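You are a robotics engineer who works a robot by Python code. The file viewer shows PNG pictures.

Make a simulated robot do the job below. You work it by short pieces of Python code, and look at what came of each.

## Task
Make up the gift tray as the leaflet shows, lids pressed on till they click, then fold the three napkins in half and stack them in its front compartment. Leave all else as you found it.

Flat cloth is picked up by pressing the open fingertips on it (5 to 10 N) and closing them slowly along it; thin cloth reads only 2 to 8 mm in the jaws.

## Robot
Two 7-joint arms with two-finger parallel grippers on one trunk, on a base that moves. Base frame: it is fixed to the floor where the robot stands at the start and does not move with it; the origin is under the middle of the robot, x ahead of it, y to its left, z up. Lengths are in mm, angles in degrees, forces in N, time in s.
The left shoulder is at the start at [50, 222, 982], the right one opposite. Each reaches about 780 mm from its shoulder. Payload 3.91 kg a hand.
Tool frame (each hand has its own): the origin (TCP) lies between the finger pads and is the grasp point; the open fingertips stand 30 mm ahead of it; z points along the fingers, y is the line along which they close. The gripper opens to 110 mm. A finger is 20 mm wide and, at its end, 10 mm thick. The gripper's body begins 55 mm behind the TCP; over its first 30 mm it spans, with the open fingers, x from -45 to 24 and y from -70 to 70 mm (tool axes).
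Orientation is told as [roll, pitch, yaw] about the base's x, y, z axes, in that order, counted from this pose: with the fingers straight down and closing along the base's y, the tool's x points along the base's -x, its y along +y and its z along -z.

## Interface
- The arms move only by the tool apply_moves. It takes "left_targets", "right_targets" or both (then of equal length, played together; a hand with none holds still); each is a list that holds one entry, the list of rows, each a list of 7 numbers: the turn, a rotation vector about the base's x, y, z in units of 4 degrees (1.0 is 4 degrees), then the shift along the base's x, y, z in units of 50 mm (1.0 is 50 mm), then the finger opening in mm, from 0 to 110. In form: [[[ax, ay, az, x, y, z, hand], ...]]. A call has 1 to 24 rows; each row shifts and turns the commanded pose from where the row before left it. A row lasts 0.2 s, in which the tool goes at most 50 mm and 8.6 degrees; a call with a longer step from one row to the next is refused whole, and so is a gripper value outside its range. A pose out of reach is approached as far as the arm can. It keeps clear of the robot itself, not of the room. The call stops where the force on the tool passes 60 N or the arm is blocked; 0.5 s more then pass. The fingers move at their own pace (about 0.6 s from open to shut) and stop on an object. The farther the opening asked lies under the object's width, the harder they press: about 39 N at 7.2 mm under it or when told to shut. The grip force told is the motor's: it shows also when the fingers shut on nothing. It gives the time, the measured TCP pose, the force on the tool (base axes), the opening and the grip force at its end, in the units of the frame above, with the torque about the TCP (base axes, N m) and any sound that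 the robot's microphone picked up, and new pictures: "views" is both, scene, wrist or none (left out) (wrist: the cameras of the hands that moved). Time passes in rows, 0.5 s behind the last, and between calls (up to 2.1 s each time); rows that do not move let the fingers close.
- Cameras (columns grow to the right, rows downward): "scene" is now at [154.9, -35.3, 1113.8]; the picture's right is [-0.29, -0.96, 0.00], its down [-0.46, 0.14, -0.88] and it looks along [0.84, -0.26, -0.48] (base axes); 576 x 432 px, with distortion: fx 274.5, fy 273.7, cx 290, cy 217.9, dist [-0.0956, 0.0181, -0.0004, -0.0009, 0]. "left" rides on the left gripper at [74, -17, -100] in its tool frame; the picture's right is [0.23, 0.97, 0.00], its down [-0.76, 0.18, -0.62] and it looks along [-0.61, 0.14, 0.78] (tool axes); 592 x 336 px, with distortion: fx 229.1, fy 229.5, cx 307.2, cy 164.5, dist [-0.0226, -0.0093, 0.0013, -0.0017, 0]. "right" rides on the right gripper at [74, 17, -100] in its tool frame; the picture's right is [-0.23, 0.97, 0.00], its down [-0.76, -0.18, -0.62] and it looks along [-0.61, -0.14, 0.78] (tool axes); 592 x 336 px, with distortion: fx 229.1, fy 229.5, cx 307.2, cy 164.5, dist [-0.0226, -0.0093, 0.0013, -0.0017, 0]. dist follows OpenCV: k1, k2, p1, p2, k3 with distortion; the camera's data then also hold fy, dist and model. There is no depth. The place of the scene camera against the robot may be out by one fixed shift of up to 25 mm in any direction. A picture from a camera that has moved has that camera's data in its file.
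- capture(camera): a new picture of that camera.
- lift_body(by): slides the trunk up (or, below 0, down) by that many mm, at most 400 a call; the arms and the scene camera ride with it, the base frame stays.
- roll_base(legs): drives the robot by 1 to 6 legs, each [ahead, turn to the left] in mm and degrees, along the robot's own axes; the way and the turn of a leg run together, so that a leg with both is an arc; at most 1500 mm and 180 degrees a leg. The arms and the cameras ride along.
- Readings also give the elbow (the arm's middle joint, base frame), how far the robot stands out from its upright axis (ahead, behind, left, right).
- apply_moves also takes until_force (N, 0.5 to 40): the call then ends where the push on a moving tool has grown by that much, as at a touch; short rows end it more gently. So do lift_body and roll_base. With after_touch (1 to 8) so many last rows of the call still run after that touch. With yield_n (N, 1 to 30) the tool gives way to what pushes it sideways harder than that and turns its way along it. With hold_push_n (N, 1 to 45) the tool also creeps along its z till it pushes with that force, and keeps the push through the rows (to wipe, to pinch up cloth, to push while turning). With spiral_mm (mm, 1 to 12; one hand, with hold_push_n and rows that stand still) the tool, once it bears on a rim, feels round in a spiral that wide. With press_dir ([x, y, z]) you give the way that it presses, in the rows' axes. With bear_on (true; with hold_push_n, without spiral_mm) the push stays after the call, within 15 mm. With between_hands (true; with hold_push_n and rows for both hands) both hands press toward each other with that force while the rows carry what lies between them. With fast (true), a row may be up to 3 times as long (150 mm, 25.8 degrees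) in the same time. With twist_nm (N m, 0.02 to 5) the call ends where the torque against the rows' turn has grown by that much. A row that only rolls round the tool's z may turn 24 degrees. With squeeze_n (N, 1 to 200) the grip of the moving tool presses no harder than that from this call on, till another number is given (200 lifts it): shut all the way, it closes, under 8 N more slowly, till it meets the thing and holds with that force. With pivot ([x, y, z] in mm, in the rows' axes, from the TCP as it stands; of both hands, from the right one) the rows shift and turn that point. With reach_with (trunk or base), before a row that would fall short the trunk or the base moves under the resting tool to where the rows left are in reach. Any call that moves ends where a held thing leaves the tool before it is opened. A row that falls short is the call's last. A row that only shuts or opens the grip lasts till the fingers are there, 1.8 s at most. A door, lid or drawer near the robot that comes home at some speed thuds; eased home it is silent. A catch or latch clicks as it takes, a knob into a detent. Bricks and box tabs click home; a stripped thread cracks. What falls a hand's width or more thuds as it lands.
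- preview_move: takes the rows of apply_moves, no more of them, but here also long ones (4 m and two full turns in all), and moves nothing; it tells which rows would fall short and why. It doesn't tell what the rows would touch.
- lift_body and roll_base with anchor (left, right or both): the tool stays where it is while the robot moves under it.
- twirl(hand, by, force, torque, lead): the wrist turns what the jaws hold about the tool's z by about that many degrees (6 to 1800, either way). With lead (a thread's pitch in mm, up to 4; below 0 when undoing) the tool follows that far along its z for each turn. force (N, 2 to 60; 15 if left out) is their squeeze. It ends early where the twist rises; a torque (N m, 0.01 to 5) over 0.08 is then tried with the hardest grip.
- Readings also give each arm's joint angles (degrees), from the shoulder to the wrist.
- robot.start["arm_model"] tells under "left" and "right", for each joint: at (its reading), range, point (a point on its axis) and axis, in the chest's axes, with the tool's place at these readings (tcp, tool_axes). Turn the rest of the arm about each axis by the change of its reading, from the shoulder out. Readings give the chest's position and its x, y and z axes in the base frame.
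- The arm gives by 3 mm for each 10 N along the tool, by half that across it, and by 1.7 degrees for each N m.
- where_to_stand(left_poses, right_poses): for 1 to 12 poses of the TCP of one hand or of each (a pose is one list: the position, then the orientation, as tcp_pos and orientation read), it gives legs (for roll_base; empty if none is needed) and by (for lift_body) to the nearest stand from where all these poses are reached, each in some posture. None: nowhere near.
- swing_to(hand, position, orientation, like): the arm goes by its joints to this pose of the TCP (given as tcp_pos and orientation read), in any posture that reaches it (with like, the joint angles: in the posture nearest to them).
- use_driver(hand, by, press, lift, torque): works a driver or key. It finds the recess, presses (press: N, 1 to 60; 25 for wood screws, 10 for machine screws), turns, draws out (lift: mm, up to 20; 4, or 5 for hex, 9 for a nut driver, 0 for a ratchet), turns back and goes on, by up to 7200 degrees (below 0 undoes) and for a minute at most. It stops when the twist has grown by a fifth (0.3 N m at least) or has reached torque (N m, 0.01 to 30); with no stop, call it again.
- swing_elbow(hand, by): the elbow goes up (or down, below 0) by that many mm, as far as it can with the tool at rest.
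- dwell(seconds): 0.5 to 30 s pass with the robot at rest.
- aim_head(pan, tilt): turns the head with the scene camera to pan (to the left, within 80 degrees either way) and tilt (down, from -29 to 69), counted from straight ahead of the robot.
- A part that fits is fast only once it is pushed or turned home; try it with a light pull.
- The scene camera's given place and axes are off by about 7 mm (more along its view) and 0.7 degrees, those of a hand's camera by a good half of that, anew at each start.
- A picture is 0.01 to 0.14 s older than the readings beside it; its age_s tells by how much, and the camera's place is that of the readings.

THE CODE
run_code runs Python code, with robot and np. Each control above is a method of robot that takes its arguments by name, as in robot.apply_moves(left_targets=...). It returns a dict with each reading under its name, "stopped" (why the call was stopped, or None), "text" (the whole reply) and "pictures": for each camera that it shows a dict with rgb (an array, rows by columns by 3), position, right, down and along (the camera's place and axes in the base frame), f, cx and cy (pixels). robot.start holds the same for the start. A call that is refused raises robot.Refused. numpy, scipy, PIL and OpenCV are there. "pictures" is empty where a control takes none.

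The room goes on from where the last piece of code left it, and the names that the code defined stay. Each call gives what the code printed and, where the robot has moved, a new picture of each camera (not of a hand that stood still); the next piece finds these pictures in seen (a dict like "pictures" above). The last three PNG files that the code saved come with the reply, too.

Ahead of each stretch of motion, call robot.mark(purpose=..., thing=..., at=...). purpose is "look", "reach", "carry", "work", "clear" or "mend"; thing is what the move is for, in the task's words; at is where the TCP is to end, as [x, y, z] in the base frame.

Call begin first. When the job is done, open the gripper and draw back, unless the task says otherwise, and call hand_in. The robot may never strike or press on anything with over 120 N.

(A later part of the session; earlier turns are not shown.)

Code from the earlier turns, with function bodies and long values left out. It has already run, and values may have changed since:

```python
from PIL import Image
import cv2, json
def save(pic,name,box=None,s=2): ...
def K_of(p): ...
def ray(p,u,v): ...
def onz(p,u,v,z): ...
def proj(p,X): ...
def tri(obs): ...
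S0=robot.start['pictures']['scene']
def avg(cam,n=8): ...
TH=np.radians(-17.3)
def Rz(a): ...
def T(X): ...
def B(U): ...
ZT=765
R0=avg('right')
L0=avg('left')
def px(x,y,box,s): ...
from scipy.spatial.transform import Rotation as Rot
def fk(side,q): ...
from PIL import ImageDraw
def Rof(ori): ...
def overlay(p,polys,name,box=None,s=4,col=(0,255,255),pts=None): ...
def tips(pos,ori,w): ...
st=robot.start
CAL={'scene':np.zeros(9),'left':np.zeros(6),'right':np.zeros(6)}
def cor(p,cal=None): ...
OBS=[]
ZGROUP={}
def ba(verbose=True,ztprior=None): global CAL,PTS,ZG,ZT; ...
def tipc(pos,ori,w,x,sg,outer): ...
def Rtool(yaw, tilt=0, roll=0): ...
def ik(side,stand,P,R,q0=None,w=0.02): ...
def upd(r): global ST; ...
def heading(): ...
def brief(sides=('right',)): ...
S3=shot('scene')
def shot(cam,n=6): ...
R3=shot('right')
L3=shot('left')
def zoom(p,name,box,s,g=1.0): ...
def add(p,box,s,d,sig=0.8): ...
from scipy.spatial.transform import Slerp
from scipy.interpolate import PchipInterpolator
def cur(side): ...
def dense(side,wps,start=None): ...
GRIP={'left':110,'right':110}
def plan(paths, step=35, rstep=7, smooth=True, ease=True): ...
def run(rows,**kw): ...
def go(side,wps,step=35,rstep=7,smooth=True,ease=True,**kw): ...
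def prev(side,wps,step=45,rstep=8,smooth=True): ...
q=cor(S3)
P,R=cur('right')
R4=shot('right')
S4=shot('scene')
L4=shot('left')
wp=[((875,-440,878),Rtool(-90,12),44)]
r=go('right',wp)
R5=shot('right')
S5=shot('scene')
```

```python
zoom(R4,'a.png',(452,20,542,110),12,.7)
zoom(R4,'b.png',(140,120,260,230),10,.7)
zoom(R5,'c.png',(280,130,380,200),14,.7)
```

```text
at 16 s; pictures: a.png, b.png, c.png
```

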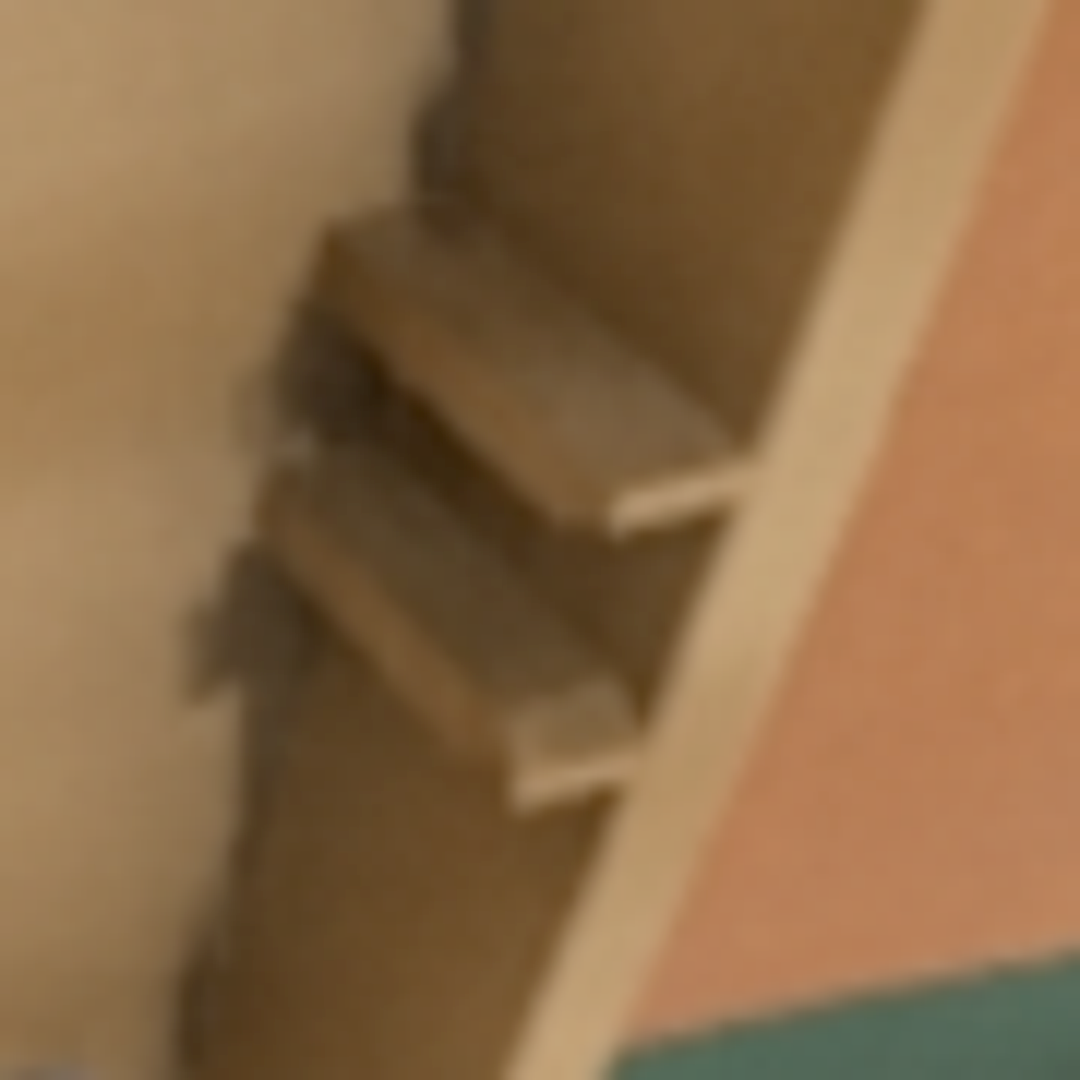

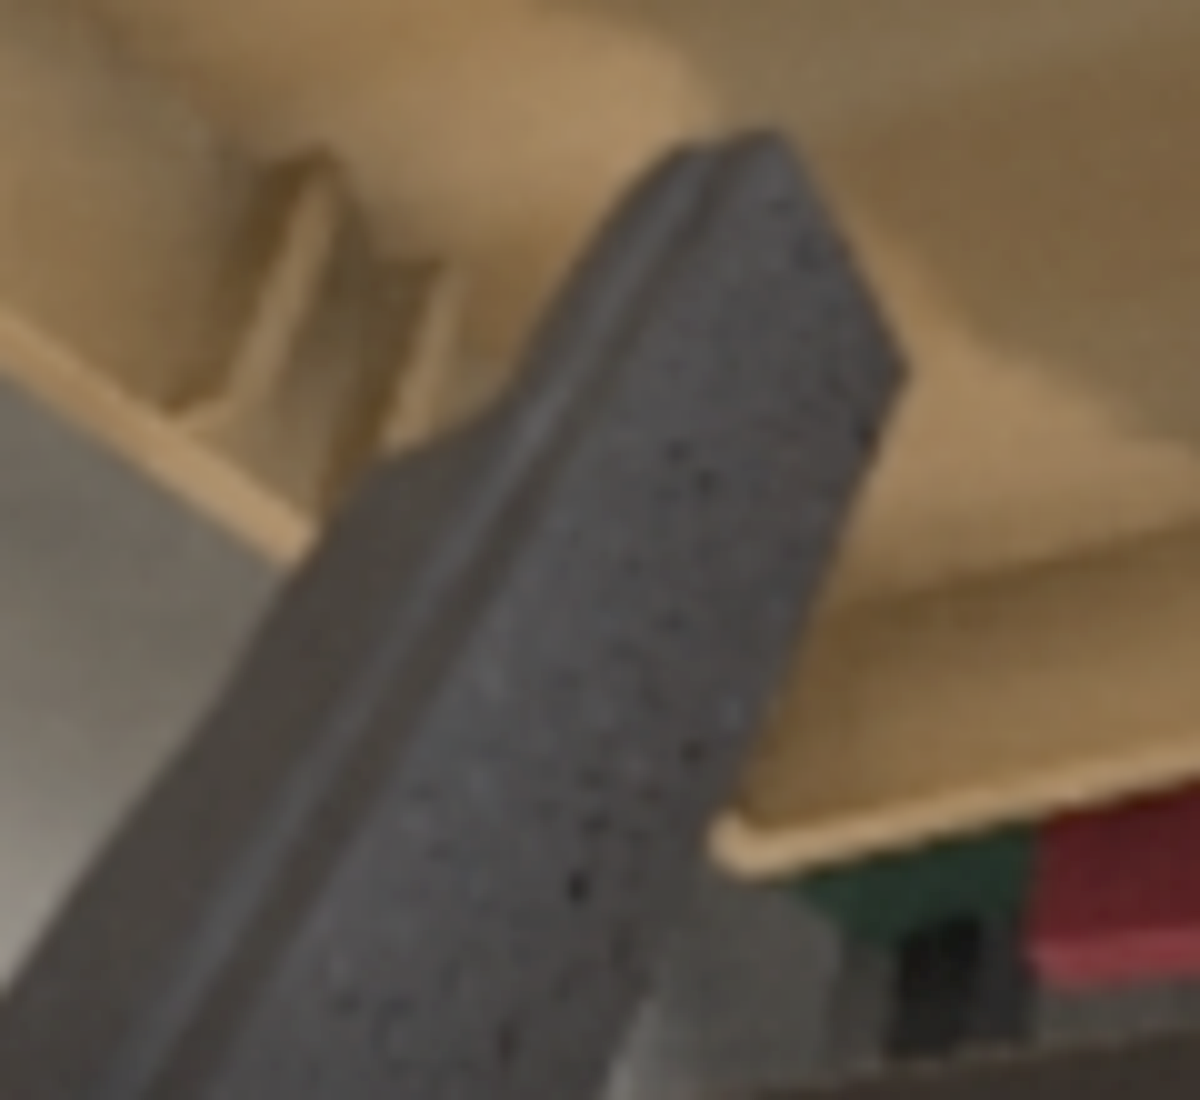

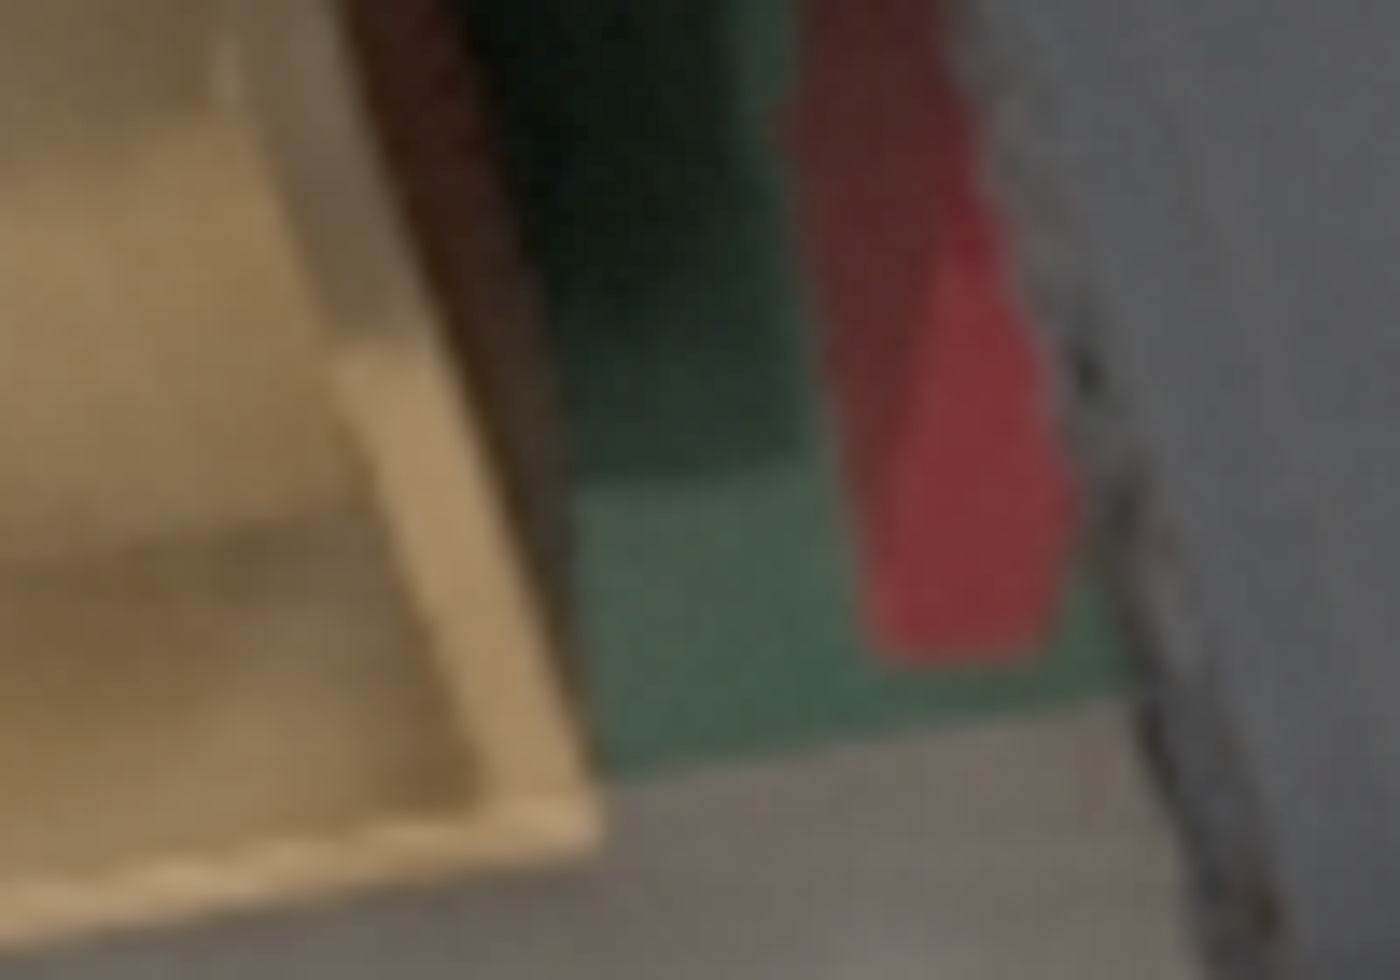

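```python
zoom(R4,'a.png',(0,0,10,10),1)
PAR={};PRI={}
def setp(n,v,s=None,mean=None):
    PAR[n]=float(v)
    if s is not None: PRI[n]=(float(v if mean is None else mean),s)
for c,sg in(('scene',[4,4,6,.5,.5,.5,12,12,12]),('left',[2.5,2.5,5,.35,.35,.35]),('right',[2.5,2.5,6,.35,.35,.35])):
    for i,s_ in enumerate(sg): setp(f'{c}{i}',CAL[c][i],s_,0)
PICS={}
def reg(p,name):
    p['name']=name; PICS[name]=p
    R=np.array([p['right'],p['down'],p['along']],float).T; U,_,Vt=np.linalg.svd(R); p['R']=U@Vt
    for i in range(6): setp(f'{name}_{i}',0,0.45 if i<3 else 0.06)
    return p
for n in 'S0 S1 S2 S3 S4 S5 R0 R3 R4 R5 L0 L3 L4'.split(): reg(globals()[n],n)
def rv(w):
    a=np.radians(w); t=np.linalg.norm(a)+1e-12; k=a/t; Kx=np.array([[0,-k[2],k[1]],[k[2],0,-k[0]],[-k[1],k[0],0]])
    return np.eye(3)+np.sin(t)*Kx+(1-np.cos(t))*Kx@Kx
RT=Rz(-TH)
def camT(p,par=None):
    par=par or PAR; c=p['cam']; n=p.get('name')
    t=np.array([par[f'{c}{i}'] for i in range(6)])
    if n: t=t+np.array([par[f'{n}_{i}'] for i in range(6)])
    R=p['R'] if 'R' in p else np.array([p['right'],p['down'],p['along']],float).T
    o=np.array(p['position'],float)+R@t[:3]
    if c=='scene': o=o+Rz(np.radians(p['hd']))@np.array([par[f'scene{i}'] for i in(6,7,8)])
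    return RT@o, RT@R@rv(t[3:])
def pj(p,X,par=None,cam=None):
    o,R=cam or camT(p,par); c=(np.atleast_2d(X)-o)@R
    x=c[:,0]/c[:,2];y=c[:,1]/c[:,2];r2=x*x+y*y;k1,k2,p1,p2,k3=p['dist'];d=1+k1*r2+k2*r2*r2
    return np.c_[p['f']*(x*d+2*p1*x*y+p2*(r2+2*x*x))+p['cx'],p['fy']*(y*d+p1*(r2+2*y*y)+2*p2*x*y)+p['cy']]
def rayT(p,uv):
    o,R=camT(p); pt=cv2.undistortPointsIter(np.array([[uv]],float),K_of(p),np.array(p['dist'],float),None,None,(3,100,1e-9))[0,0]
    d=R@np.r_[pt,1]; return o,d/np.linalg.norm(d)
def hit(p,uv,z):
    o,d=rayT(p,uv); return o+d*(z-o[2])/d[2]
def loc(par,k,a,b,z):
    y=np.radians(par[k+'y']); a,b,z=np.broadcast_arrays(a,b,z)
    return np.stack([par[k+'u']+a*np.cos(y)-b*np.sin(y),par[k+'v']+a*np.sin(y)+b*np.cos(y),z*1.],-1)
setp('zt',779.7,10)
for k,v in dict(tu=737,tv=-405,ty=.5,tA=131,tB=150,tH=42.4,tW=7,tF=6, du=928,dv=-392,dy=-12,dA=4.5,dB=142,dH=47, ru=927,rv=-86,ry=3.3,rA=32.5,rB=142.5,rH=11.5).items(): setp(k,v,10)
def corner(k,sa,sb,top,inner=0):
    def f(par):
        w=par['tW']*inner
        z=par['zt']+(par[k+'H'] if top==1 else par['tF'] if top==2 else 0)
        return loc(par,k,sa*(par[k+'A']-w),sb*(par[k+'B']-w),z)
    return f
MOD={}
for k,nm in(('t','tray'),('r','rack'),('d','div')):
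    for fb,sa in(('F',-1),('B',1)):
        for lr,sb in(('L',1),('R',-1)):
            MOD[nm+'Top'+fb+lr]=corner(k,sa,sb,1); MOD[nm+'Bot'+fb+lr]=corner(k,sa,sb,0)
            if k=='t': MOD['trayIn'+fb+lr]=corner(k,sa,sb,1,1); MOD['trayFloor'+fb+lr]=corner(k,sa,sb,2,1)
def free(n,X,zfix=None):
    setp(n+'.u',X[0],200);setp(n+'.v',X[1],200)
    if zfix is None:
        setp(n+'.z',X[2],200); MOD[n]=lambda par:np.array([par[n+'.u'],par[n+'.v'],par[n+'.z']])
    elif zfix=='tab': MOD[n]=lambda par:np.array([par[n+'.u'],par[n+'.v'],par['zt']+(1 if n[0]=='n' else 0)])
    else: MOD[n]=lambda par:np.array([par[n+'.u'],par[n+'.v'],0.])
PO=[]  # point obs (pic,fn,uv,sig,label)
EO=[]  # edge obs (pic,fn,uv,nrm,sig,label)
for p_,n,uv,sg in OBS:
    if not isinstance(n,str):
        X=T(n); PO.append((p_,(lambda par,X=X:X),np.array(uv),sg*1.3,'tip')); continue
    if n in('floorFR','divTopL','divTopR','divBotL'): continue
    if n not in MOD: free(n,T(PTS[n]),ZGROUP.get(n) if ZGROUP.get(n) in('tab','floor') else None)
    PO.append((p_,MOD[n],np.array(uv),sg,n))
def addp(p,box,s,d,sig=0.7):
    for n,(x,y) in d.items(): PO.append((p,MOD[n],np.array(px(x,y,box,s)),sig,n))
addp(R5,(280,130),14,dict(trayTopBR=(607,850),trayInBR=(487,797),divTopFR=(878,668),divTopBR=(1048,658),divBotFR=(785,130)),.5)
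addp(R5,(0,0),2.6,dict(trayTopFR=(300,578),trayFloorFR=(330,513)),.8)
addp(R4,(140,120),10,dict(trayTopBR=(728,878),trayInBR=(762,832),divTopFR=(1030,950),divTopBR=(1062,992)),.7)
addp(S5,(200,0),4.5,dict(trayTopBL=(292,729),trayBotBL=(298,822),trayTopBR=(780,553),trayTopFR=(1300,760),trayInFR=(1277,758),tabFR=(1330,818),n3BR=(247,840),divTopFL=(178,645),divBotFL=(190,746),divTopFR=(712,542),rackTopFR=(197,782)))
addp(S4,(0,0),2.2,dict(trayBotFL=(839,592),trayTopFL=(860,541),n3FR=(790,610),n3FL=(355,907),n3BL=(240,545),n2BR=(200,566),rackBotFL=(181,554),rackTopBL=(155,492),post=(343,382)))
addp(S3,(235,155),6,dict(divTopFR=(697,83),divBotFL=(90,366)),.9)
addp(L3,(0,0),5,dict(divBotFL=(562,484),divTopBL=(492,556)),1.)
addp(R3,(35,0),5,dict(divBotFL=(1410,877),divTopBL=(1416,972)),1.)
def fit(names=None,verbose=True,po=None,eo=None):
    po=PO if po is None else po; eo=EO if eo is None else eo
    names=list(PAR) if names is None else names
    # dependency probe for sparse jacobian
    class Spy(dict):
        def __getitem__(s,k): s.used.add(k); return dict.__getitem__(s,k)
    blocks=[]
    for o in po: blocks.append(lambda par,o=o:((pj(o[0],o[1](par),par)[0]-o[2])/o[3]))
    for o in eo: blocks.append(lambda par,o=o:(((pj(o[0],o[1](par),par)-o[2])*o[3]).sum(1)/o[4]))
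    labs=[(o[0].get('name'),o[-1]) for o in list(po)+list(eo)]
    idx={n:i for i,n in enumerate(names)}; deps=[]
    for b in blocks:
        sp=Spy(PAR); sp.used=set(); b(sp); deps.append([n for n in sp.used if n in idx])
    act=[i for i,d in enumerate(deps) if d]
    par=dict(PAR)
    for it in range(8):
        H=np.zeros((len(names),)*2); g=np.zeros(len(names)); rs={}
        for i in act:
            b=blocks[i]; r0=b(par); rs[i]=r0; J=np.zeros((len(r0),len(deps[i])))
            for j,n in enumerate(deps[i]):
                v=par[n]; par[n]=v+1e-3; J[:,j]=(b(par)-r0)/1e-3; par[n]=v
            w=1/(1+(r0/(2.0 if it>1 else 5))**2)
            ii=[idx[n] for n in deps[i]]; H[np.ix_(ii,ii)]+=J.T@(w[:,None]*J); g[ii]+=J.T@(w*r0)
        for n,i in idx.items():
            m,s_=PRI.get(n,(par[n],100)); H[i,i]+=1/s_**2; g[i]+=(par[n]-m)/s_**2
        dx=-np.linalg.solve(H,g)
        for n,i in idx.items(): par[n]+=dx[i]
        if it>2 and np.abs(dx).max()<.01: break
    PAR.update(par); C=np.linalg.inv(H); global SD; SD={n:np.sqrt(C[i,i]) for n,i in idx.items()}
    if verbose:
        print('rms',np.sqrt(np.mean(np.concatenate(list(rs.values()))**2)))
        for i,r0 in rs.items():
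            if (np.abs(r0).max()>2.2 and len(r0)==2) or (len(r0)>2 and abs(np.median(r0))>1.2): print('  big',labs[i],r0 if len(r0)==2 else round(np.median(r0),1))
def show(*pre):
    for k in pre: print('  '.join(f'{n}={PAR[n]:.2f}({SD.get(n,0):.2f})' for n in PAR if (n.startswith(k[:-1]) if k.endswith('*') else n in k.split())))
fit(); show('scene*','left*','right*','zt tu tv ty tA tB tH tW tF','du dv dy dA dB dH','ru rv ry rA rB rH','post*','shelf*')
```

```text
rms 0.5530340135679311
  big ('R4', 'trayTopBR') [ 2.9 -0.7]
scene0=-6.38(2.69)  scene1=-1.94(2.69)  scene2=3.92(1.93)  scene3=-0.17(0.11)  scene4=-0.53(0.11)  scene5=0.26(0.09)  scene6=-13.30(2.22)  scene7=-6.54(2.66)  scene8=-4.16(2.80)
left0=1.59(1.07)  left1=1.43(1.07)  left2=-2.47(1.47)  left3=-0.06(0.18)  left4=0.07(0.12)  left5=0.14(0.16)
right0=0.61(0.75)  right1=-0.47(0.84)  right2=10.99(0.96)  right3=-0.10(0.16)  right4=-0.24(0.12)  right5=0.00(0.12)
zt=779.55(0.93)  tu=735.45(0.68)  tv=-405.68(0.60)  ty=0.31(0.14)  tA=130.81(0.39)  tB=149.99(0.41)  tH=42.96(0.58)  tW=7.45(0.39)  tF=11.24(1.34)
du=923.79(0.92)  dv=-391.29(0.87)  dy=-11.82(0.30)  dA=5.61(0.28)  dB=141.30(0.54)  dH=49.86(0.59)
ru=925.90(1.36)  rv=-86.69(0.93)  ry=3.15(0.26)  rA=32.01(0.61)  rB=142.22(0.60)  rH=12.38(1.11)
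post.u=923.19(1.91)  post.v=-86.53(1.04)  post.z=838.24(1.68)
shelfFL.u=759.11(6.69)  shelfFL.v=-102.39(1.98)  shelfFL.z=1137.84(1.34)  shelfBL.u=981.17(16.80)  shelfBL.v=-104.70(2.90)  shelfBL.z=1137.12(1.82)  shelfFR.u=770.08(5.00)  shelfFR.v=-608.82(8.82)  shelfFR.z=1137.54(1.73)  shelfFLb.u=773.54(14.92)  shelfFLb.v=-105.11(4.31)  shelfFLb.z=1124.15(3.34)
at 16 s; pictures: a.png
```

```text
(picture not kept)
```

```python
from scipy.ndimage import map_coordinates, gaussian_filter
def toolpose(p): return T(p['tcp']), RT@Rof(p['ori'])
for p_,side in((R0,'right'),(L0,'left')): p_.update(tcp=np.array(st[side+'_tcp_pos']),ori=np.array(st[side+'_orientation']),w=110.2)
def gmask(p):
    if 'mask' in p: return p['mask']
    h,w=p['rgb'].shape[:2]; m=np.zeros((h,w),np.uint8)
    if p['cam']!='scene':
        poly=[(116,243),(526,180),(592,255),(592,336),(50,336),(66,312)] if p['cam']=='right' else [(128,165),(470,220),(503,277),(545,336),(5,336),(74,232)]
        cv2.fillPoly(m,[np.array(poly,np.int32)],1)
        P,R=toolpose(p); hw=p['w']/2
        for sg in(1,-1):
            for (y0,y1,z0,z1,xx) in((-1,10,0,31,10.5),(-1,17,-50,8,11),(-2,20,-58,-45,16)):
                c=[P+R@np.array([x,sg*(hw+y),z]) for x in(-xx,xx) for y in(y0,y1) for z in(z0,z1)]
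                cv2.fillConvexPoly(m,cv2.convexHull(np.round(pj(p,np.array(c))).astype(np.int32)),1)
        m=cv2.dilate(m,np.ones((7,7),np.uint8))
    p['mask']=m; return m
def edges(p,fn,label,search=2.,thr=5,sig=.6,keep=None,store=True,chroma=False):
    X=fn(PAR); uv=pj(p,X); o,R=camT(p)
    tg=np.gradient(uv,axis=0); tg/=np.linalg.norm(tg,axis=1)[:,None]+1e-9; nr=np.c_[tg[:,1],-tg[:,0]]
    h,w=p['rgb'].shape[:2]; m=gmask(p); im=p['rgb'].astype(float)
    s=np.arange(-search-1,search+1.01,.25); idx=[];out=[]
    c=(X-o)@R
    for i in range(len(uv)):
        x,y=uv[i]
        if c[i,2]<10 or np.hypot(c[i,0],c[i,1])/c[i,2]>1.7 or not(3<x<w-4 and 3<y<h-4) or m[int(round(y)),int(round(x))]: continue
        if keep is not None and not keep(x,y): continue
        Q=uv[i]+s[:,None,None]*nr[i]+np.array([-1,0,1.])[None,:,None]*tg[i]
        prof=np.stack([map_coordinates(im[...,k],[Q[...,1],Q[...,0]],order=1,mode='nearest').mean(1) for k in range(3)],1)
        if chroma: prof=prof/(prof.sum(1,keepdims=True)+20)*300
        g=np.linalg.norm(np.gradient(gaussian_filter(prof,(2,0),mode='nearest'),axis=0),axis=1)*4
        pk=[j for j in range(4,len(s)-4) if g[j]>=g[j-1] and g[j]>g[j+1] and g[j]>thr]
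        if not pk: continue
        j=max(pk,key=lambda j:g[j]*np.exp(-.5*(s[j]/search)**2))
        d=s[j]+.25*.5*(g[j-1]-g[j+1])/(g[j-1]-2*g[j]+g[j+1])
        idx.append(i); out.append(uv[i]+d*nr[i])
    if len(idx)<3: return None
    idx=np.array(idx); e=(p,(lambda par:fn(par)[idx]),np.array(out),nr[idx],sig*max(1,np.sqrt(len(idx)/6)),label)
    if store: EO.append(e)
    return e
def seg(a,b,n=24,t0=.04,t1=.96):
    t=np.linspace(t0,t1,n)[:,None]; return lambda par:MOD[a](par)*(1-t)+MOD[b](par)*t
def draw(p,curves,name,box=None,s=2.6,g=.7,eo=None,pts=None):
    im=Image.fromarray((255*(p['rgb']/255.)**g).astype(np.uint8)); box=box or (0,0,im.width,im.height)
    im=im.crop(box); im=im.resize((int(im.width*s),int(im.height*s)),Image.BICUBIC); d=ImageDraw.Draw(im)
    f=lambda uv:[((u-box[0]+.5)*s-.5,(v-box[1]+.5)*s-.5) for u,v in uv]
    o,R=camT(p)
    for X in curves:
        X=X(PAR) if callable(X) else np.array(X,float); c=(X-o)@R; X=X[(c[:,2]>10)&(np.hypot(c[:,0],c[:,1])<1.8*c[:,2])]
        if len(X)>1: d.line(f(pj(p,X)),fill=(0,255,255),width=1)
    for e in (EO if eo is None else eo):
        if e is not None and e[0] is p:
            for x,y in f(e[2]): d.ellipse([x-1.5,y-1.5,x+1.5,y+1.5],fill=(255,0,255))
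    if pts is not None:
        for x,y in f(pj(p,np.array(pts,float))): d.line([x-6,y,x+6,y],fill=(0,255,0)); d.line([x,y-6,x,y+6],fill=(0,255,0))
    im.save(name)
def loop(pre): return [seg(pre+a,pre+b,20,0,1) for a,b in(('FL','FR'),('FR','BR'),('BR','BL'),('BL','FL'))]
def E(p,lst,**k):
    for a in lst.split():
        pre,c=a.split(':'); edges(p,seg(pre+c[:2],pre+c[2:]),a,**k)
def vert(p,lst,**k):
    for a in lst.split():
        pre,c=a.split(':'); edges(p,seg(pre+'Top'+c,pre+'Bot'+c,6,.15,.85),a+'v',**k)
def build1():
    EO.clear()
    E(R4,'trayTop:FLBL trayIn:FLBL trayTop:FRBR trayTop:BLBR',search=1.8)
    E(R5,'trayTop:BLBR trayIn:BLBR trayTop:FRBR trayTop:FLFR divTop:FLFR divTop:BLBR divBot:FLFR',search=2)
    E(R3,'trayTop:FRBR trayTop:BLBR trayBot:FLBL trayIn:FLBL trayBot:FLFR',search=1.5)
    E(R3,'divBot:FLFR divTop:BLBR',search=1.5,keep=lambda x,y:x>225)
    E(L3,'trayBot:FLBL trayTop:BLBR divBot:FLFR divTop:BLBR rackTop:BLBR rackTop:FLBL',search=1.5)
    E(L4,'trayBot:FLBL divBot:FLFR divTop:BLBR rackTop:FLBL',search=1.5)
    for p in(S3,S5): E(p,'trayBot:FLBL trayTop:FRBR trayTop:BLBR rackBot:FLFR',search=1.5)
    E(S3,'divTop:BLBR',search=1.5,keep=lambda x,y:x>265); E(S5,'divTop:BLBR',search=1.5,keep=lambda x,y:x<338)
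    vert(S5,'div:BL tray:BL'); vert(R4,'div:FR'); vert(R5,'div:FR'); vert(L3,'div:BL'); vert(L4,'div:BL'); vert(R3,'div:FL')
for it in range(2):
    build1(); fit(verbose=it==1)
show('scene*','left*','right*','zt tu tv ty tA tB tH tW tF','du dv dy dA dB dH','ru rv ry rA rB rH')
allc=loop('trayTop')+loop('trayIn')+loop('trayFloor')+loop('divTop')+loop('divBot')+loop('rackTop')
draw(R4,allc,'a.png');draw(R5,allc,'b.png');draw(S5,allc,'c.png',(200,90,520,280),4.8)
```

```text
rms 0.4465821020564431
  big ('L3', 'rackTopFR') [-0.8 -2.7]
  big ('R4', 'trayTopBR') [ 3.2 -0.6]
scene0=-7.42(2.64)  scene1=-2.70(2.65)  scene2=4.26(1.87)  scene3=-0.21(0.09)  scene4=-0.58(0.10)  scene5=0.33(0.08)  scene6=-14.16(2.14)  scene7=-7.87(2.58)  scene8=-4.48(2.74)
left0=2.48(0.95)  left1=2.02(0.99)  left2=-3.35(1.33)  left3=-0.04(0.14)  left4=0.06(0.12)  left5=0.14(0.11)
right0=-0.35(0.58)  right1=-0.76(0.66)  right2=10.69(0.80)  right3=-0.14(0.09)  right4=-0.09(0.09)  right5=0.02(0.09)
zt=779.16(0.82)  tu=735.72(0.56)  tv=-405.63(0.47)  ty=0.24(0.11)  tA=130.58(0.28)  tB=149.87(0.29)  tH=43.19(0.40)  tW=6.83(0.16)  tF=11.16(1.15)
du=924.25(0.58)  dv=-391.84(0.67)  dy=-12.12(0.15)  dA=5.70(0.13)  dB=141.36(0.34)  dH=49.15(0.39)
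ru=925.55(0.87)  rv=-86.93(0.80)  ry=2.89(0.19)  rA=32.55(0.44)  rB=141.60(0.47)  rH=13.66(0.85)
at 16 s; pictures: a.png, b.png, c.png
```

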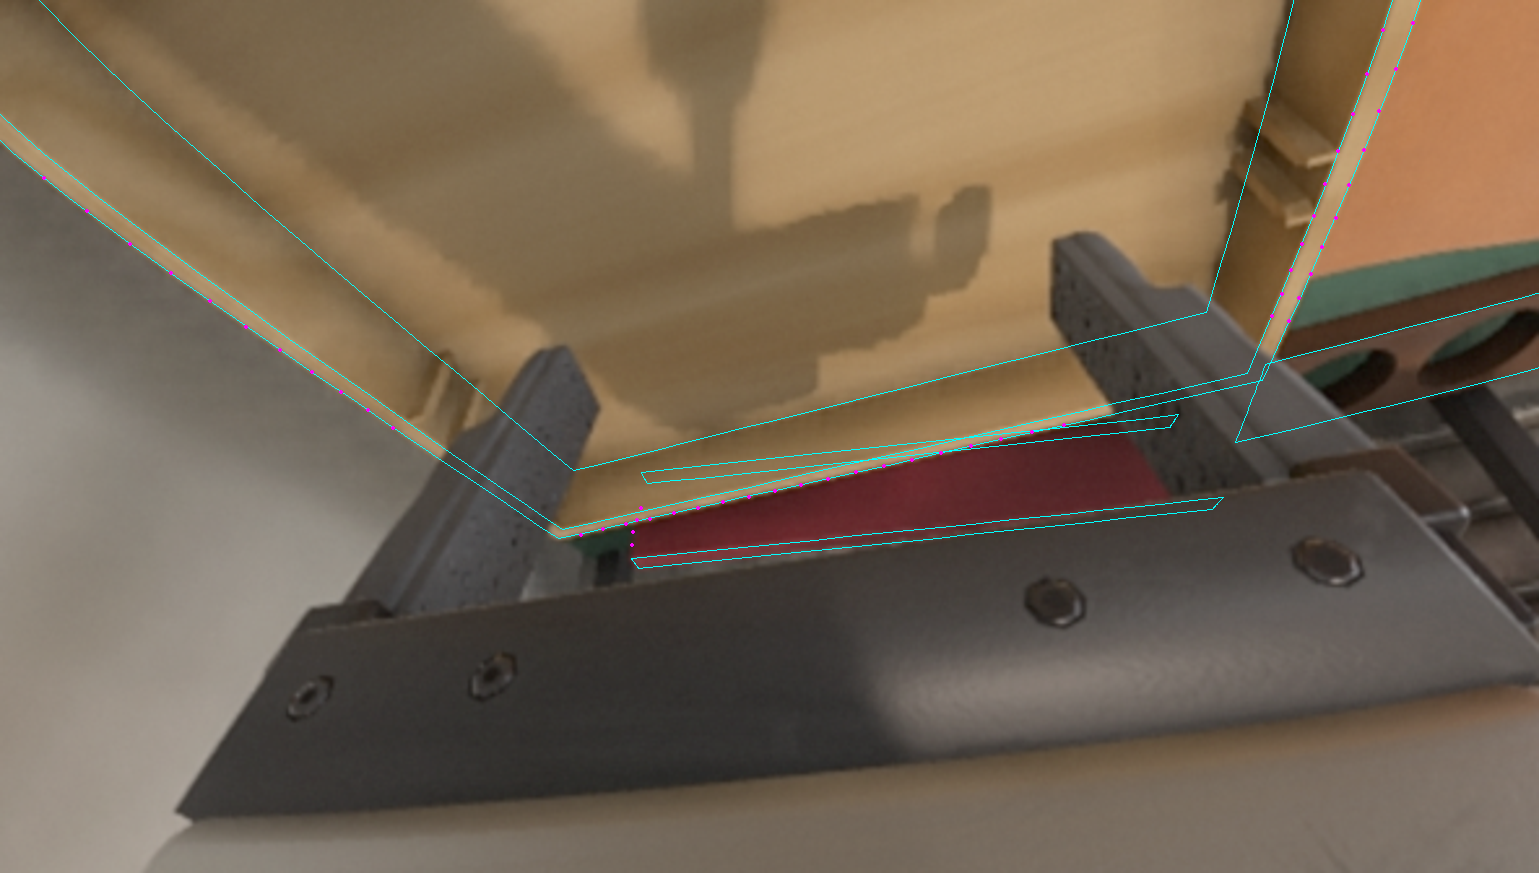

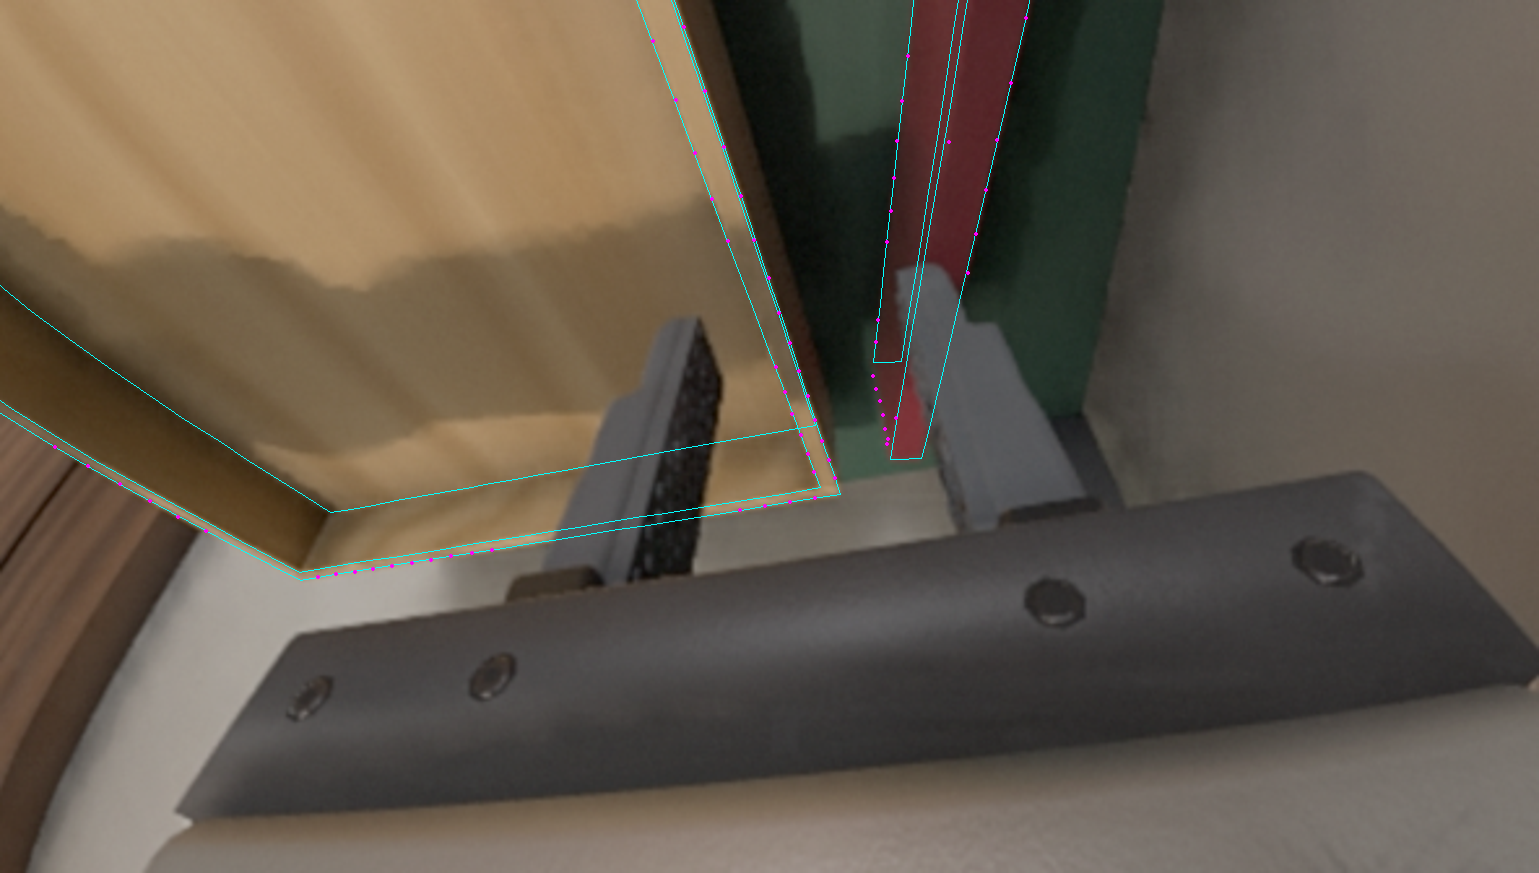

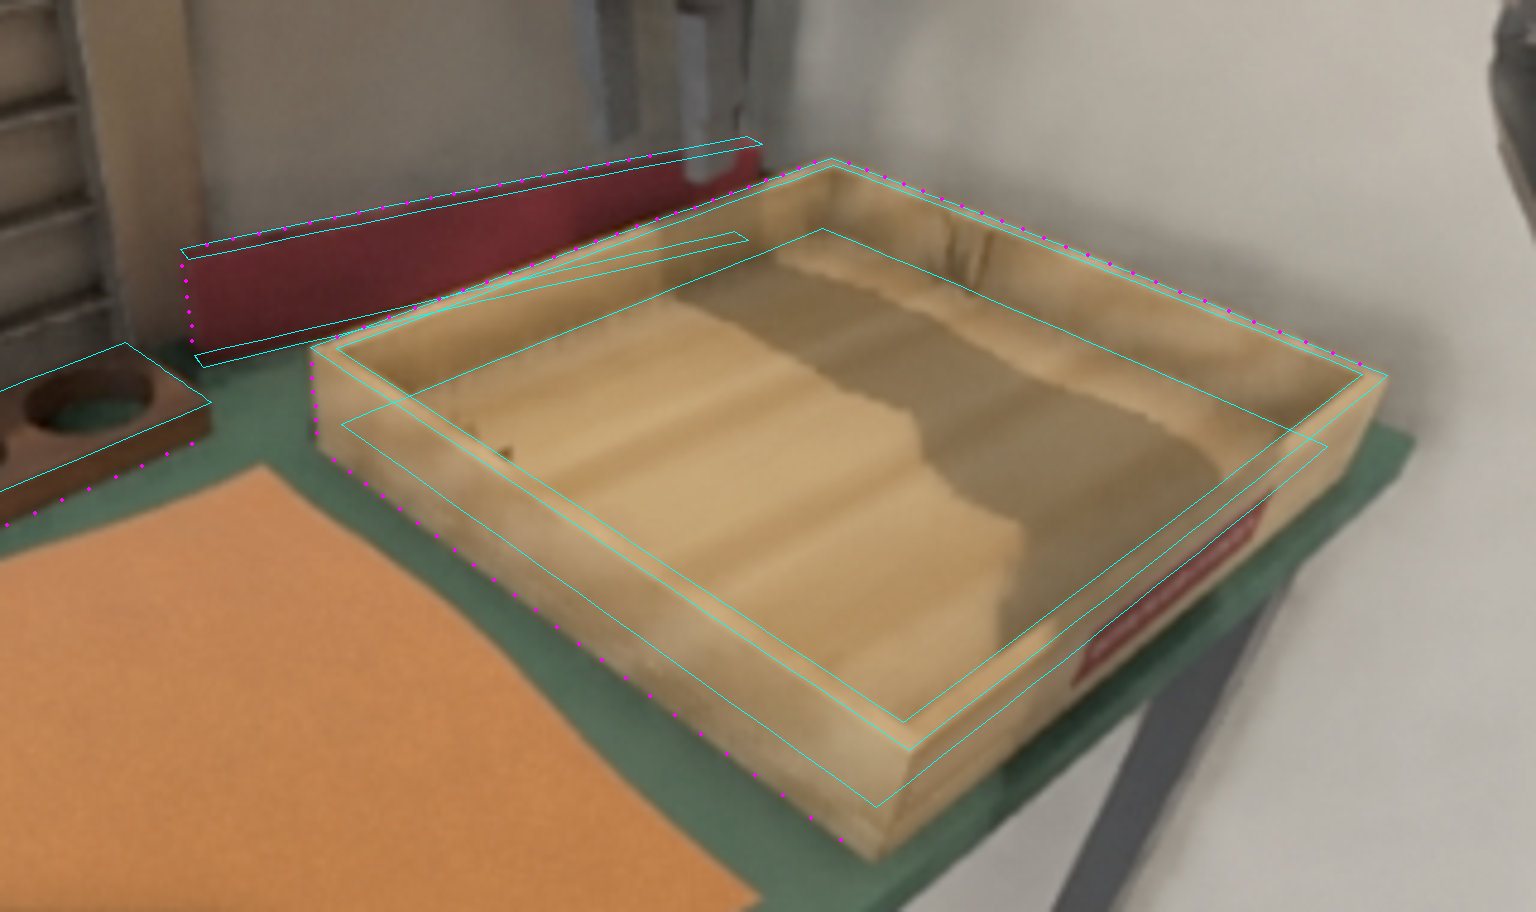

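```python
def intray(X):
    y=np.radians(PAR['ty']); d=np.array(X)[...,:2]-[PAR['tu'],PAR['tv']]
    return np.array([d[0]*np.cos(y)+d[1]*np.sin(y),-d[0]*np.sin(y)+d[1]*np.cos(y),X[2]-PAR['zt']])
def hitb(p,uv,b):
    o,d=rayT(p,uv); a0=intray(o); a1=intray(o+d); t=(b-a0[1])/(a1[1]-a0[1]); return intray(o+t*d)
zt=PAR['zt']; top=zt+PAR['tH']; bi=PAR['tB']-PAR['tW']
for n,xy in dict(Lf_tip=(615,520),Lf_wall=(755,475),Lr_tip=(517,795),Lr_wall=(635,765)).items():
    uv=px(*xy,(452,20),12); print(n,intray(hit(R4,uv,top)),hitb(R4,uv,bi))
for n,xy in dict(Lf_botfront=(330,228),Lf_botrear=(312,290),Lr_botfront=(272,470),Lr_botrear=(252,535),Lr_chamf=(505,720),Lf_chamf=(560,527)).items():
    uv=px(*xy,(452,20),12); print(n,intray(hit(R4,uv,zt+10)),hitb(R4,uv,bi-8))
for n,xy in dict(Rf_tip=(235,408),Rf_wall=(178,422),Rf_bot=(322,165),Rr_bot=(452,270)).items():
    uv=px(*xy,(140,120),10); print(n,intray(hit(R4,uv,top)),intray(hit(R4,uv,zt+10)),hitb(R4,uv,-bi+8))
zoom(S5,'a.png',(380,120,420,160),24,.8)
print(hitb(S5,px(886,603,(200,0),4.5),-bi),hitb(S5,px(931,622,(200,0),4.5),-bi))
```

```text
Lf_tip [ 36.3 136.1  43.2] [ 43.7 143.   34.7]
Lf_wall [ 35.7 143.3  43.2] [ 35.4 143.   43.6]
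Lr_tip [ 55.  136.3  43.2] [ 63.5 143.   34.8]
Lr_wall [ 55.  143.   43.2] [ 55.1 143.   43.1]
Lf_botfront [ 36.2 137.4  10. ] [ 33.7 135.   13.7]
Lf_botrear [ 40.3 137.3  10. ] [ 37.8 135.   13.4]
Lr_botfront [ 53.1 137.6  10. ] [ 50.  135.   13.9]
Lr_botrear [ 57.9 137.4  10. ] [ 55.  135.   13.6]
Lr_chamf [ 80.7 160.1  10. ] [ 50.2 135.   41.6]
Lf_chamf [ 64.4 159.1  10. ] [ 37.9 135.   40.7]
Rf_tip [  36.3 -135.8   43.2] [  65.1 -177.    10. ] [  35.8 -135.    43.8]
Rf_wall [  36.  -141.9   43.2] [  64.7 -184.7   10. ] [  31.3 -135.    48.5]
Rf_bot [  14.8 -106.2   43.2] [  38.2 -140.    10. ] [  34.8 -135.    14.8]
Rr_bot [  28.6 -105.6   43.2] [  55.5 -139.2   10. ] [  52.2 -135.    14.1]
[  61.1 -143.    41.7] [  36.1 -143.    41. ]
at 16 s; pictures: a.png
```

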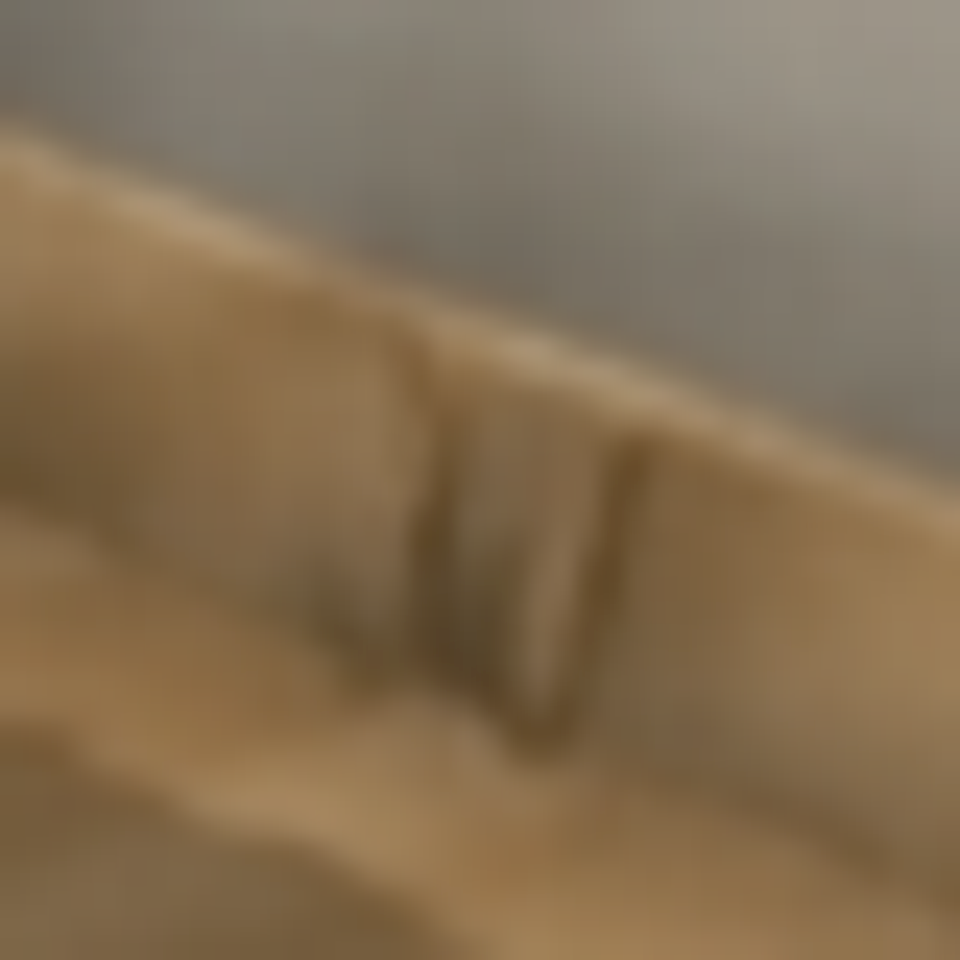

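```python
DB=-50
G=loc(PAR,'d',0,DB,zt+42); Rg=Rtool(-90+PAR['dy'],10); print(G)
robot.mark(purpose="reach",thing="divider of the gift tray",at=B(G).tolist())
wp=[(G+[-2,0,48],Rg,34),(G+[0,0,30],Rg,34),(G,Rg,34)]
print(prev('right',wp)['text'])
r=go('right',wp,step=18,rstep=5); brief()
R6=reg(shot('right'),'R6'); draw(R6,allc,'a.png')
```

```text
[ 913.8 -440.7  821.2]
every row is in reach
t 18.2 stopped None base [382.8  47.6] -3.0 chest [379.1  46.5 952.1]
  right tcp [ 914.4 -441.   821. ] ori [   0.   -10.1 -102. ] F [ 0.1 -0.7  0.5] M [0.17 0.06 0.01] w 35.7 g 0.0 
    q [ 105.   41. -113.   44.  -83.   91.  -81.] elbow [ 635.  -374.1 1005. ]
at 18 s; pictures: scene, right, a.png
```

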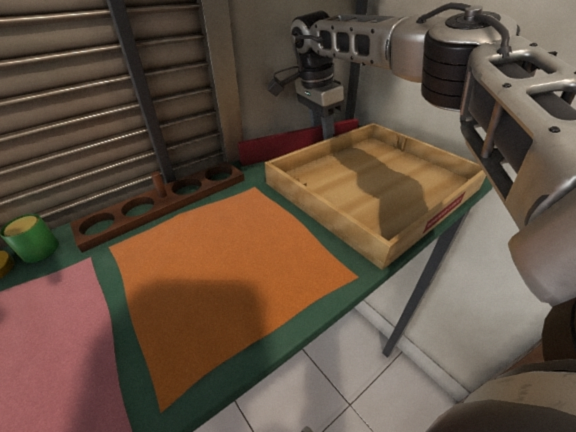

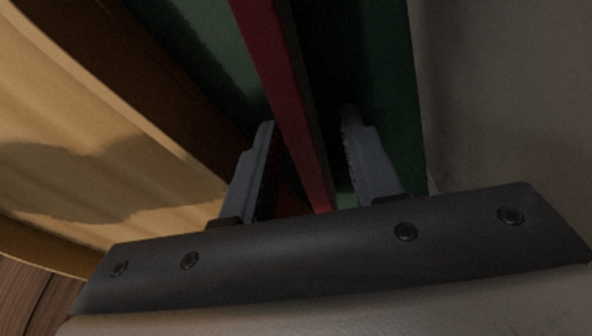

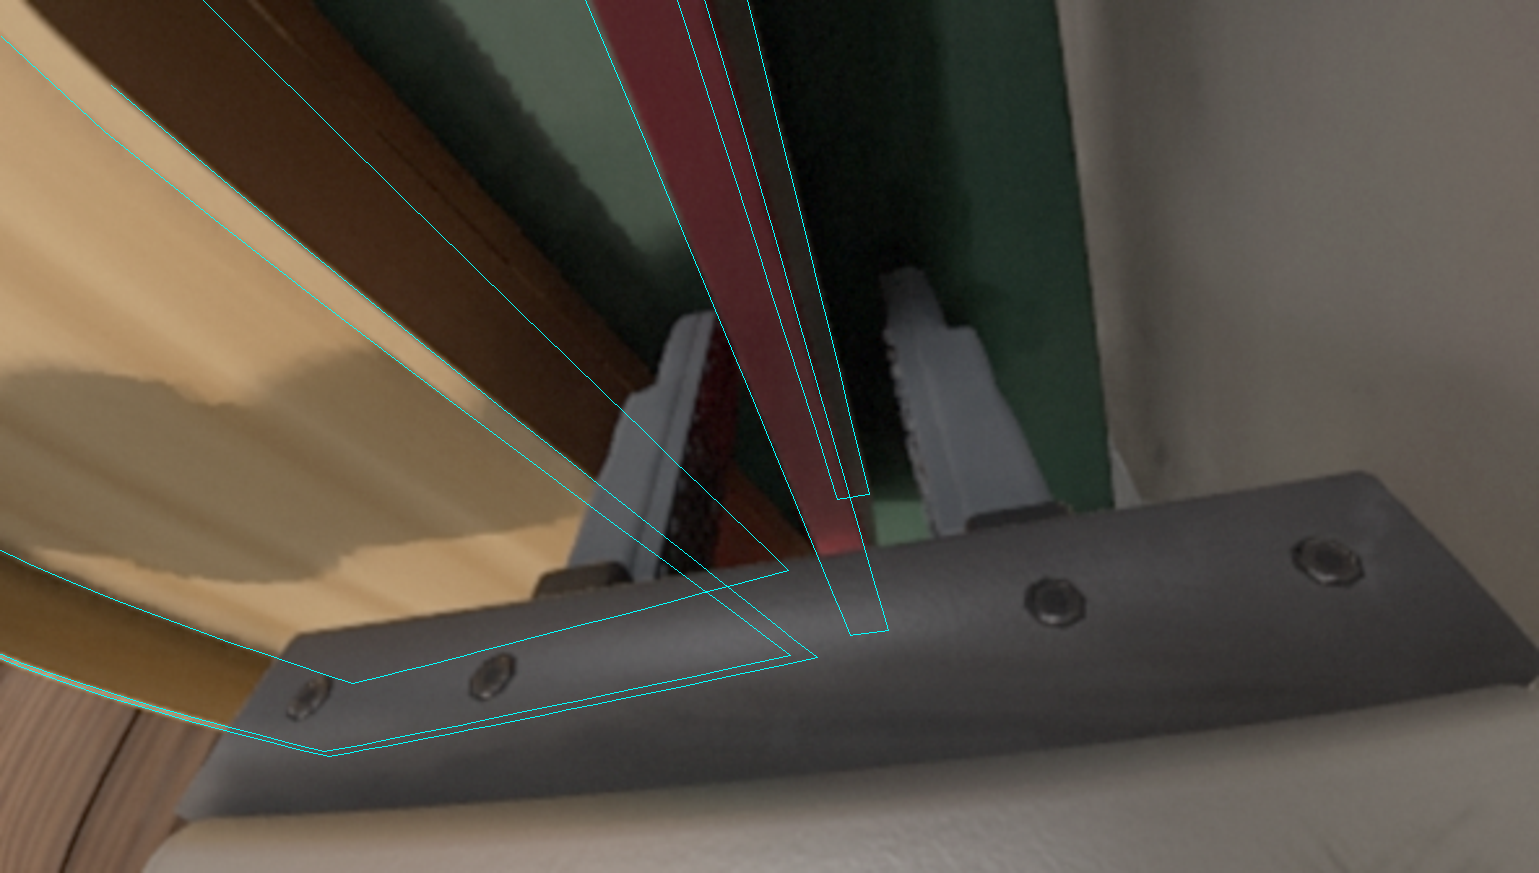

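```python
E(R6,'trayTop:BLBR trayIn:BLBR trayBot:BLBR divTop:FLFR divTop:BLBR',search=2.5,thr=3)
fit(); show('right*','zt tu tv ty tA tB tH tW tF','du dv dy dA dB dH')
def grip(side,w,n=1,**kw):
    return run({side:[[0,0,0,0,0,0,w]]*n},**kw)
robot.mark(purpose="carry",thing="divider of the gift tray",at=B(loc(PAR,'t',45.4,DB,875)).tolist())
r=grip('right',0,squeeze_n=200); brief()
Pg,Rg=cur('right'); zt=PAR['zt']
y=np.radians(PAR['dy']); d=Pg[:2]-[PAR['du'],PAR['dv']]; gb=-d[0]*np.sin(y)+d[1]*np.cos(y); gz=Pg[2]-zt; print('grip along',gb,'height',gz)
Rs=Rtool(-90+PAR['ty'],10)
A=loc(PAR,'t',45.4,gb,zt+gz+PAR['tH']+7)
wp=[(Pg+[-1,0,30],Rg,0),(Pg+[-8,0,55],Rg,0),(A+[20,0,5],Rtool(-91,10),0),(A,Rs,0)]
print(prev('right',wp)['text'])
r=go('right',wp,step=22,rstep=4); brief()
R7=reg(shot('right'),'R7'); S7=reg(shot('scene'),'S7')
def heldbox(P,R):
    ex=R@np.array([0,1.,0]); Rw=R@Rg.T; c=[]
    y=np.radians(PAR['dy'])
    for z in(0,PAR['dH']):
        q=[loc(PAR,'d',sa*PAR['dA'],sb*PAR['dB'],zt+z) for sa,sb in((-1,1),(-1,-1),(1,-1),(1,1),(-1,1))]
        q=np.concatenate([np.linspace(q[i],q[i+1],15) for i in range(4)])
        c.append((q-Pg)@Rw.T+P)
    return c
ribs=[loc(PAR,'t',np.array([a,a]),np.array([s*136,s*143]),zt+PAR['tH']) for a in(36,55) for s in(1,-1)]
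cv=heldbox(*cur('right'))+loop('trayIn')+ribs
draw(R7,cv,'a.png'); draw(S7,cv,'b.png',(250,80,450,220),7)
```

```text
rms 0.4454142030388723
  big ('L3', 'rackTopFR') [-0.8 -2.7]
  big ('R4', 'trayTopBR') [ 3.2 -0.6]
right0=-0.37(0.53)  right1=-0.77(0.64)  right2=10.59(0.79)  right3=-0.16(0.09)  right4=-0.08(0.09)  right5=0.02(0.08)
zt=779.04(0.79)  tu=735.75(0.52)  tv=-405.64(0.43)  ty=0.24(0.11)  tA=130.52(0.27)  tB=149.81(0.26)  tH=43.36(0.29)  tW=6.68(0.12)  tF=11.23(1.12)
du=924.39(0.52)  dv=-391.88(0.58)  dy=-12.25(0.12)  dA=5.52(0.07)  dB=141.32(0.33)  dH=49.37(0.32)
t 18.7 stopped None base [382.8  47.6] -3.0 chest [379.2  46.6 952.1]
  right tcp [ 914.5 -440.9  820.9] ori [   0.   -10.1 -102. ] F [ 0.3 -0.9  0.6] M [0.18 0.06 0.03] w 11.6 g 39.2 
    q [ 105.   41. -113.   44.  -83.   91.  -81.] elbow [ 635.  -374.1 1005. ]
  >> left_mean force: [1.76, -0.47, -0.07]
  >> right_mean force: [-0.02, -0.78, 0.53]
grip along -50.00602806428764 height 41.86184570300975
every row is in reach
t 21.2 stopped None base [382.8  47.6] -3.0 chest [379.2  46.5 952.4]
  right tcp [ 780.8 -454.9  871.9] ori [  0.4 -10.1 -89.7] F [-0.3 -0.2 -0.9] M [0.2  0.01 0.09] w 11.6 g 38.7 
    q [ 124.   72. -114.   88.  -90.  101.  -80.] elbow [ 497.3 -459.9 1009. ]
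at 21 s; pictures: scene, right, a.png, b.png
```

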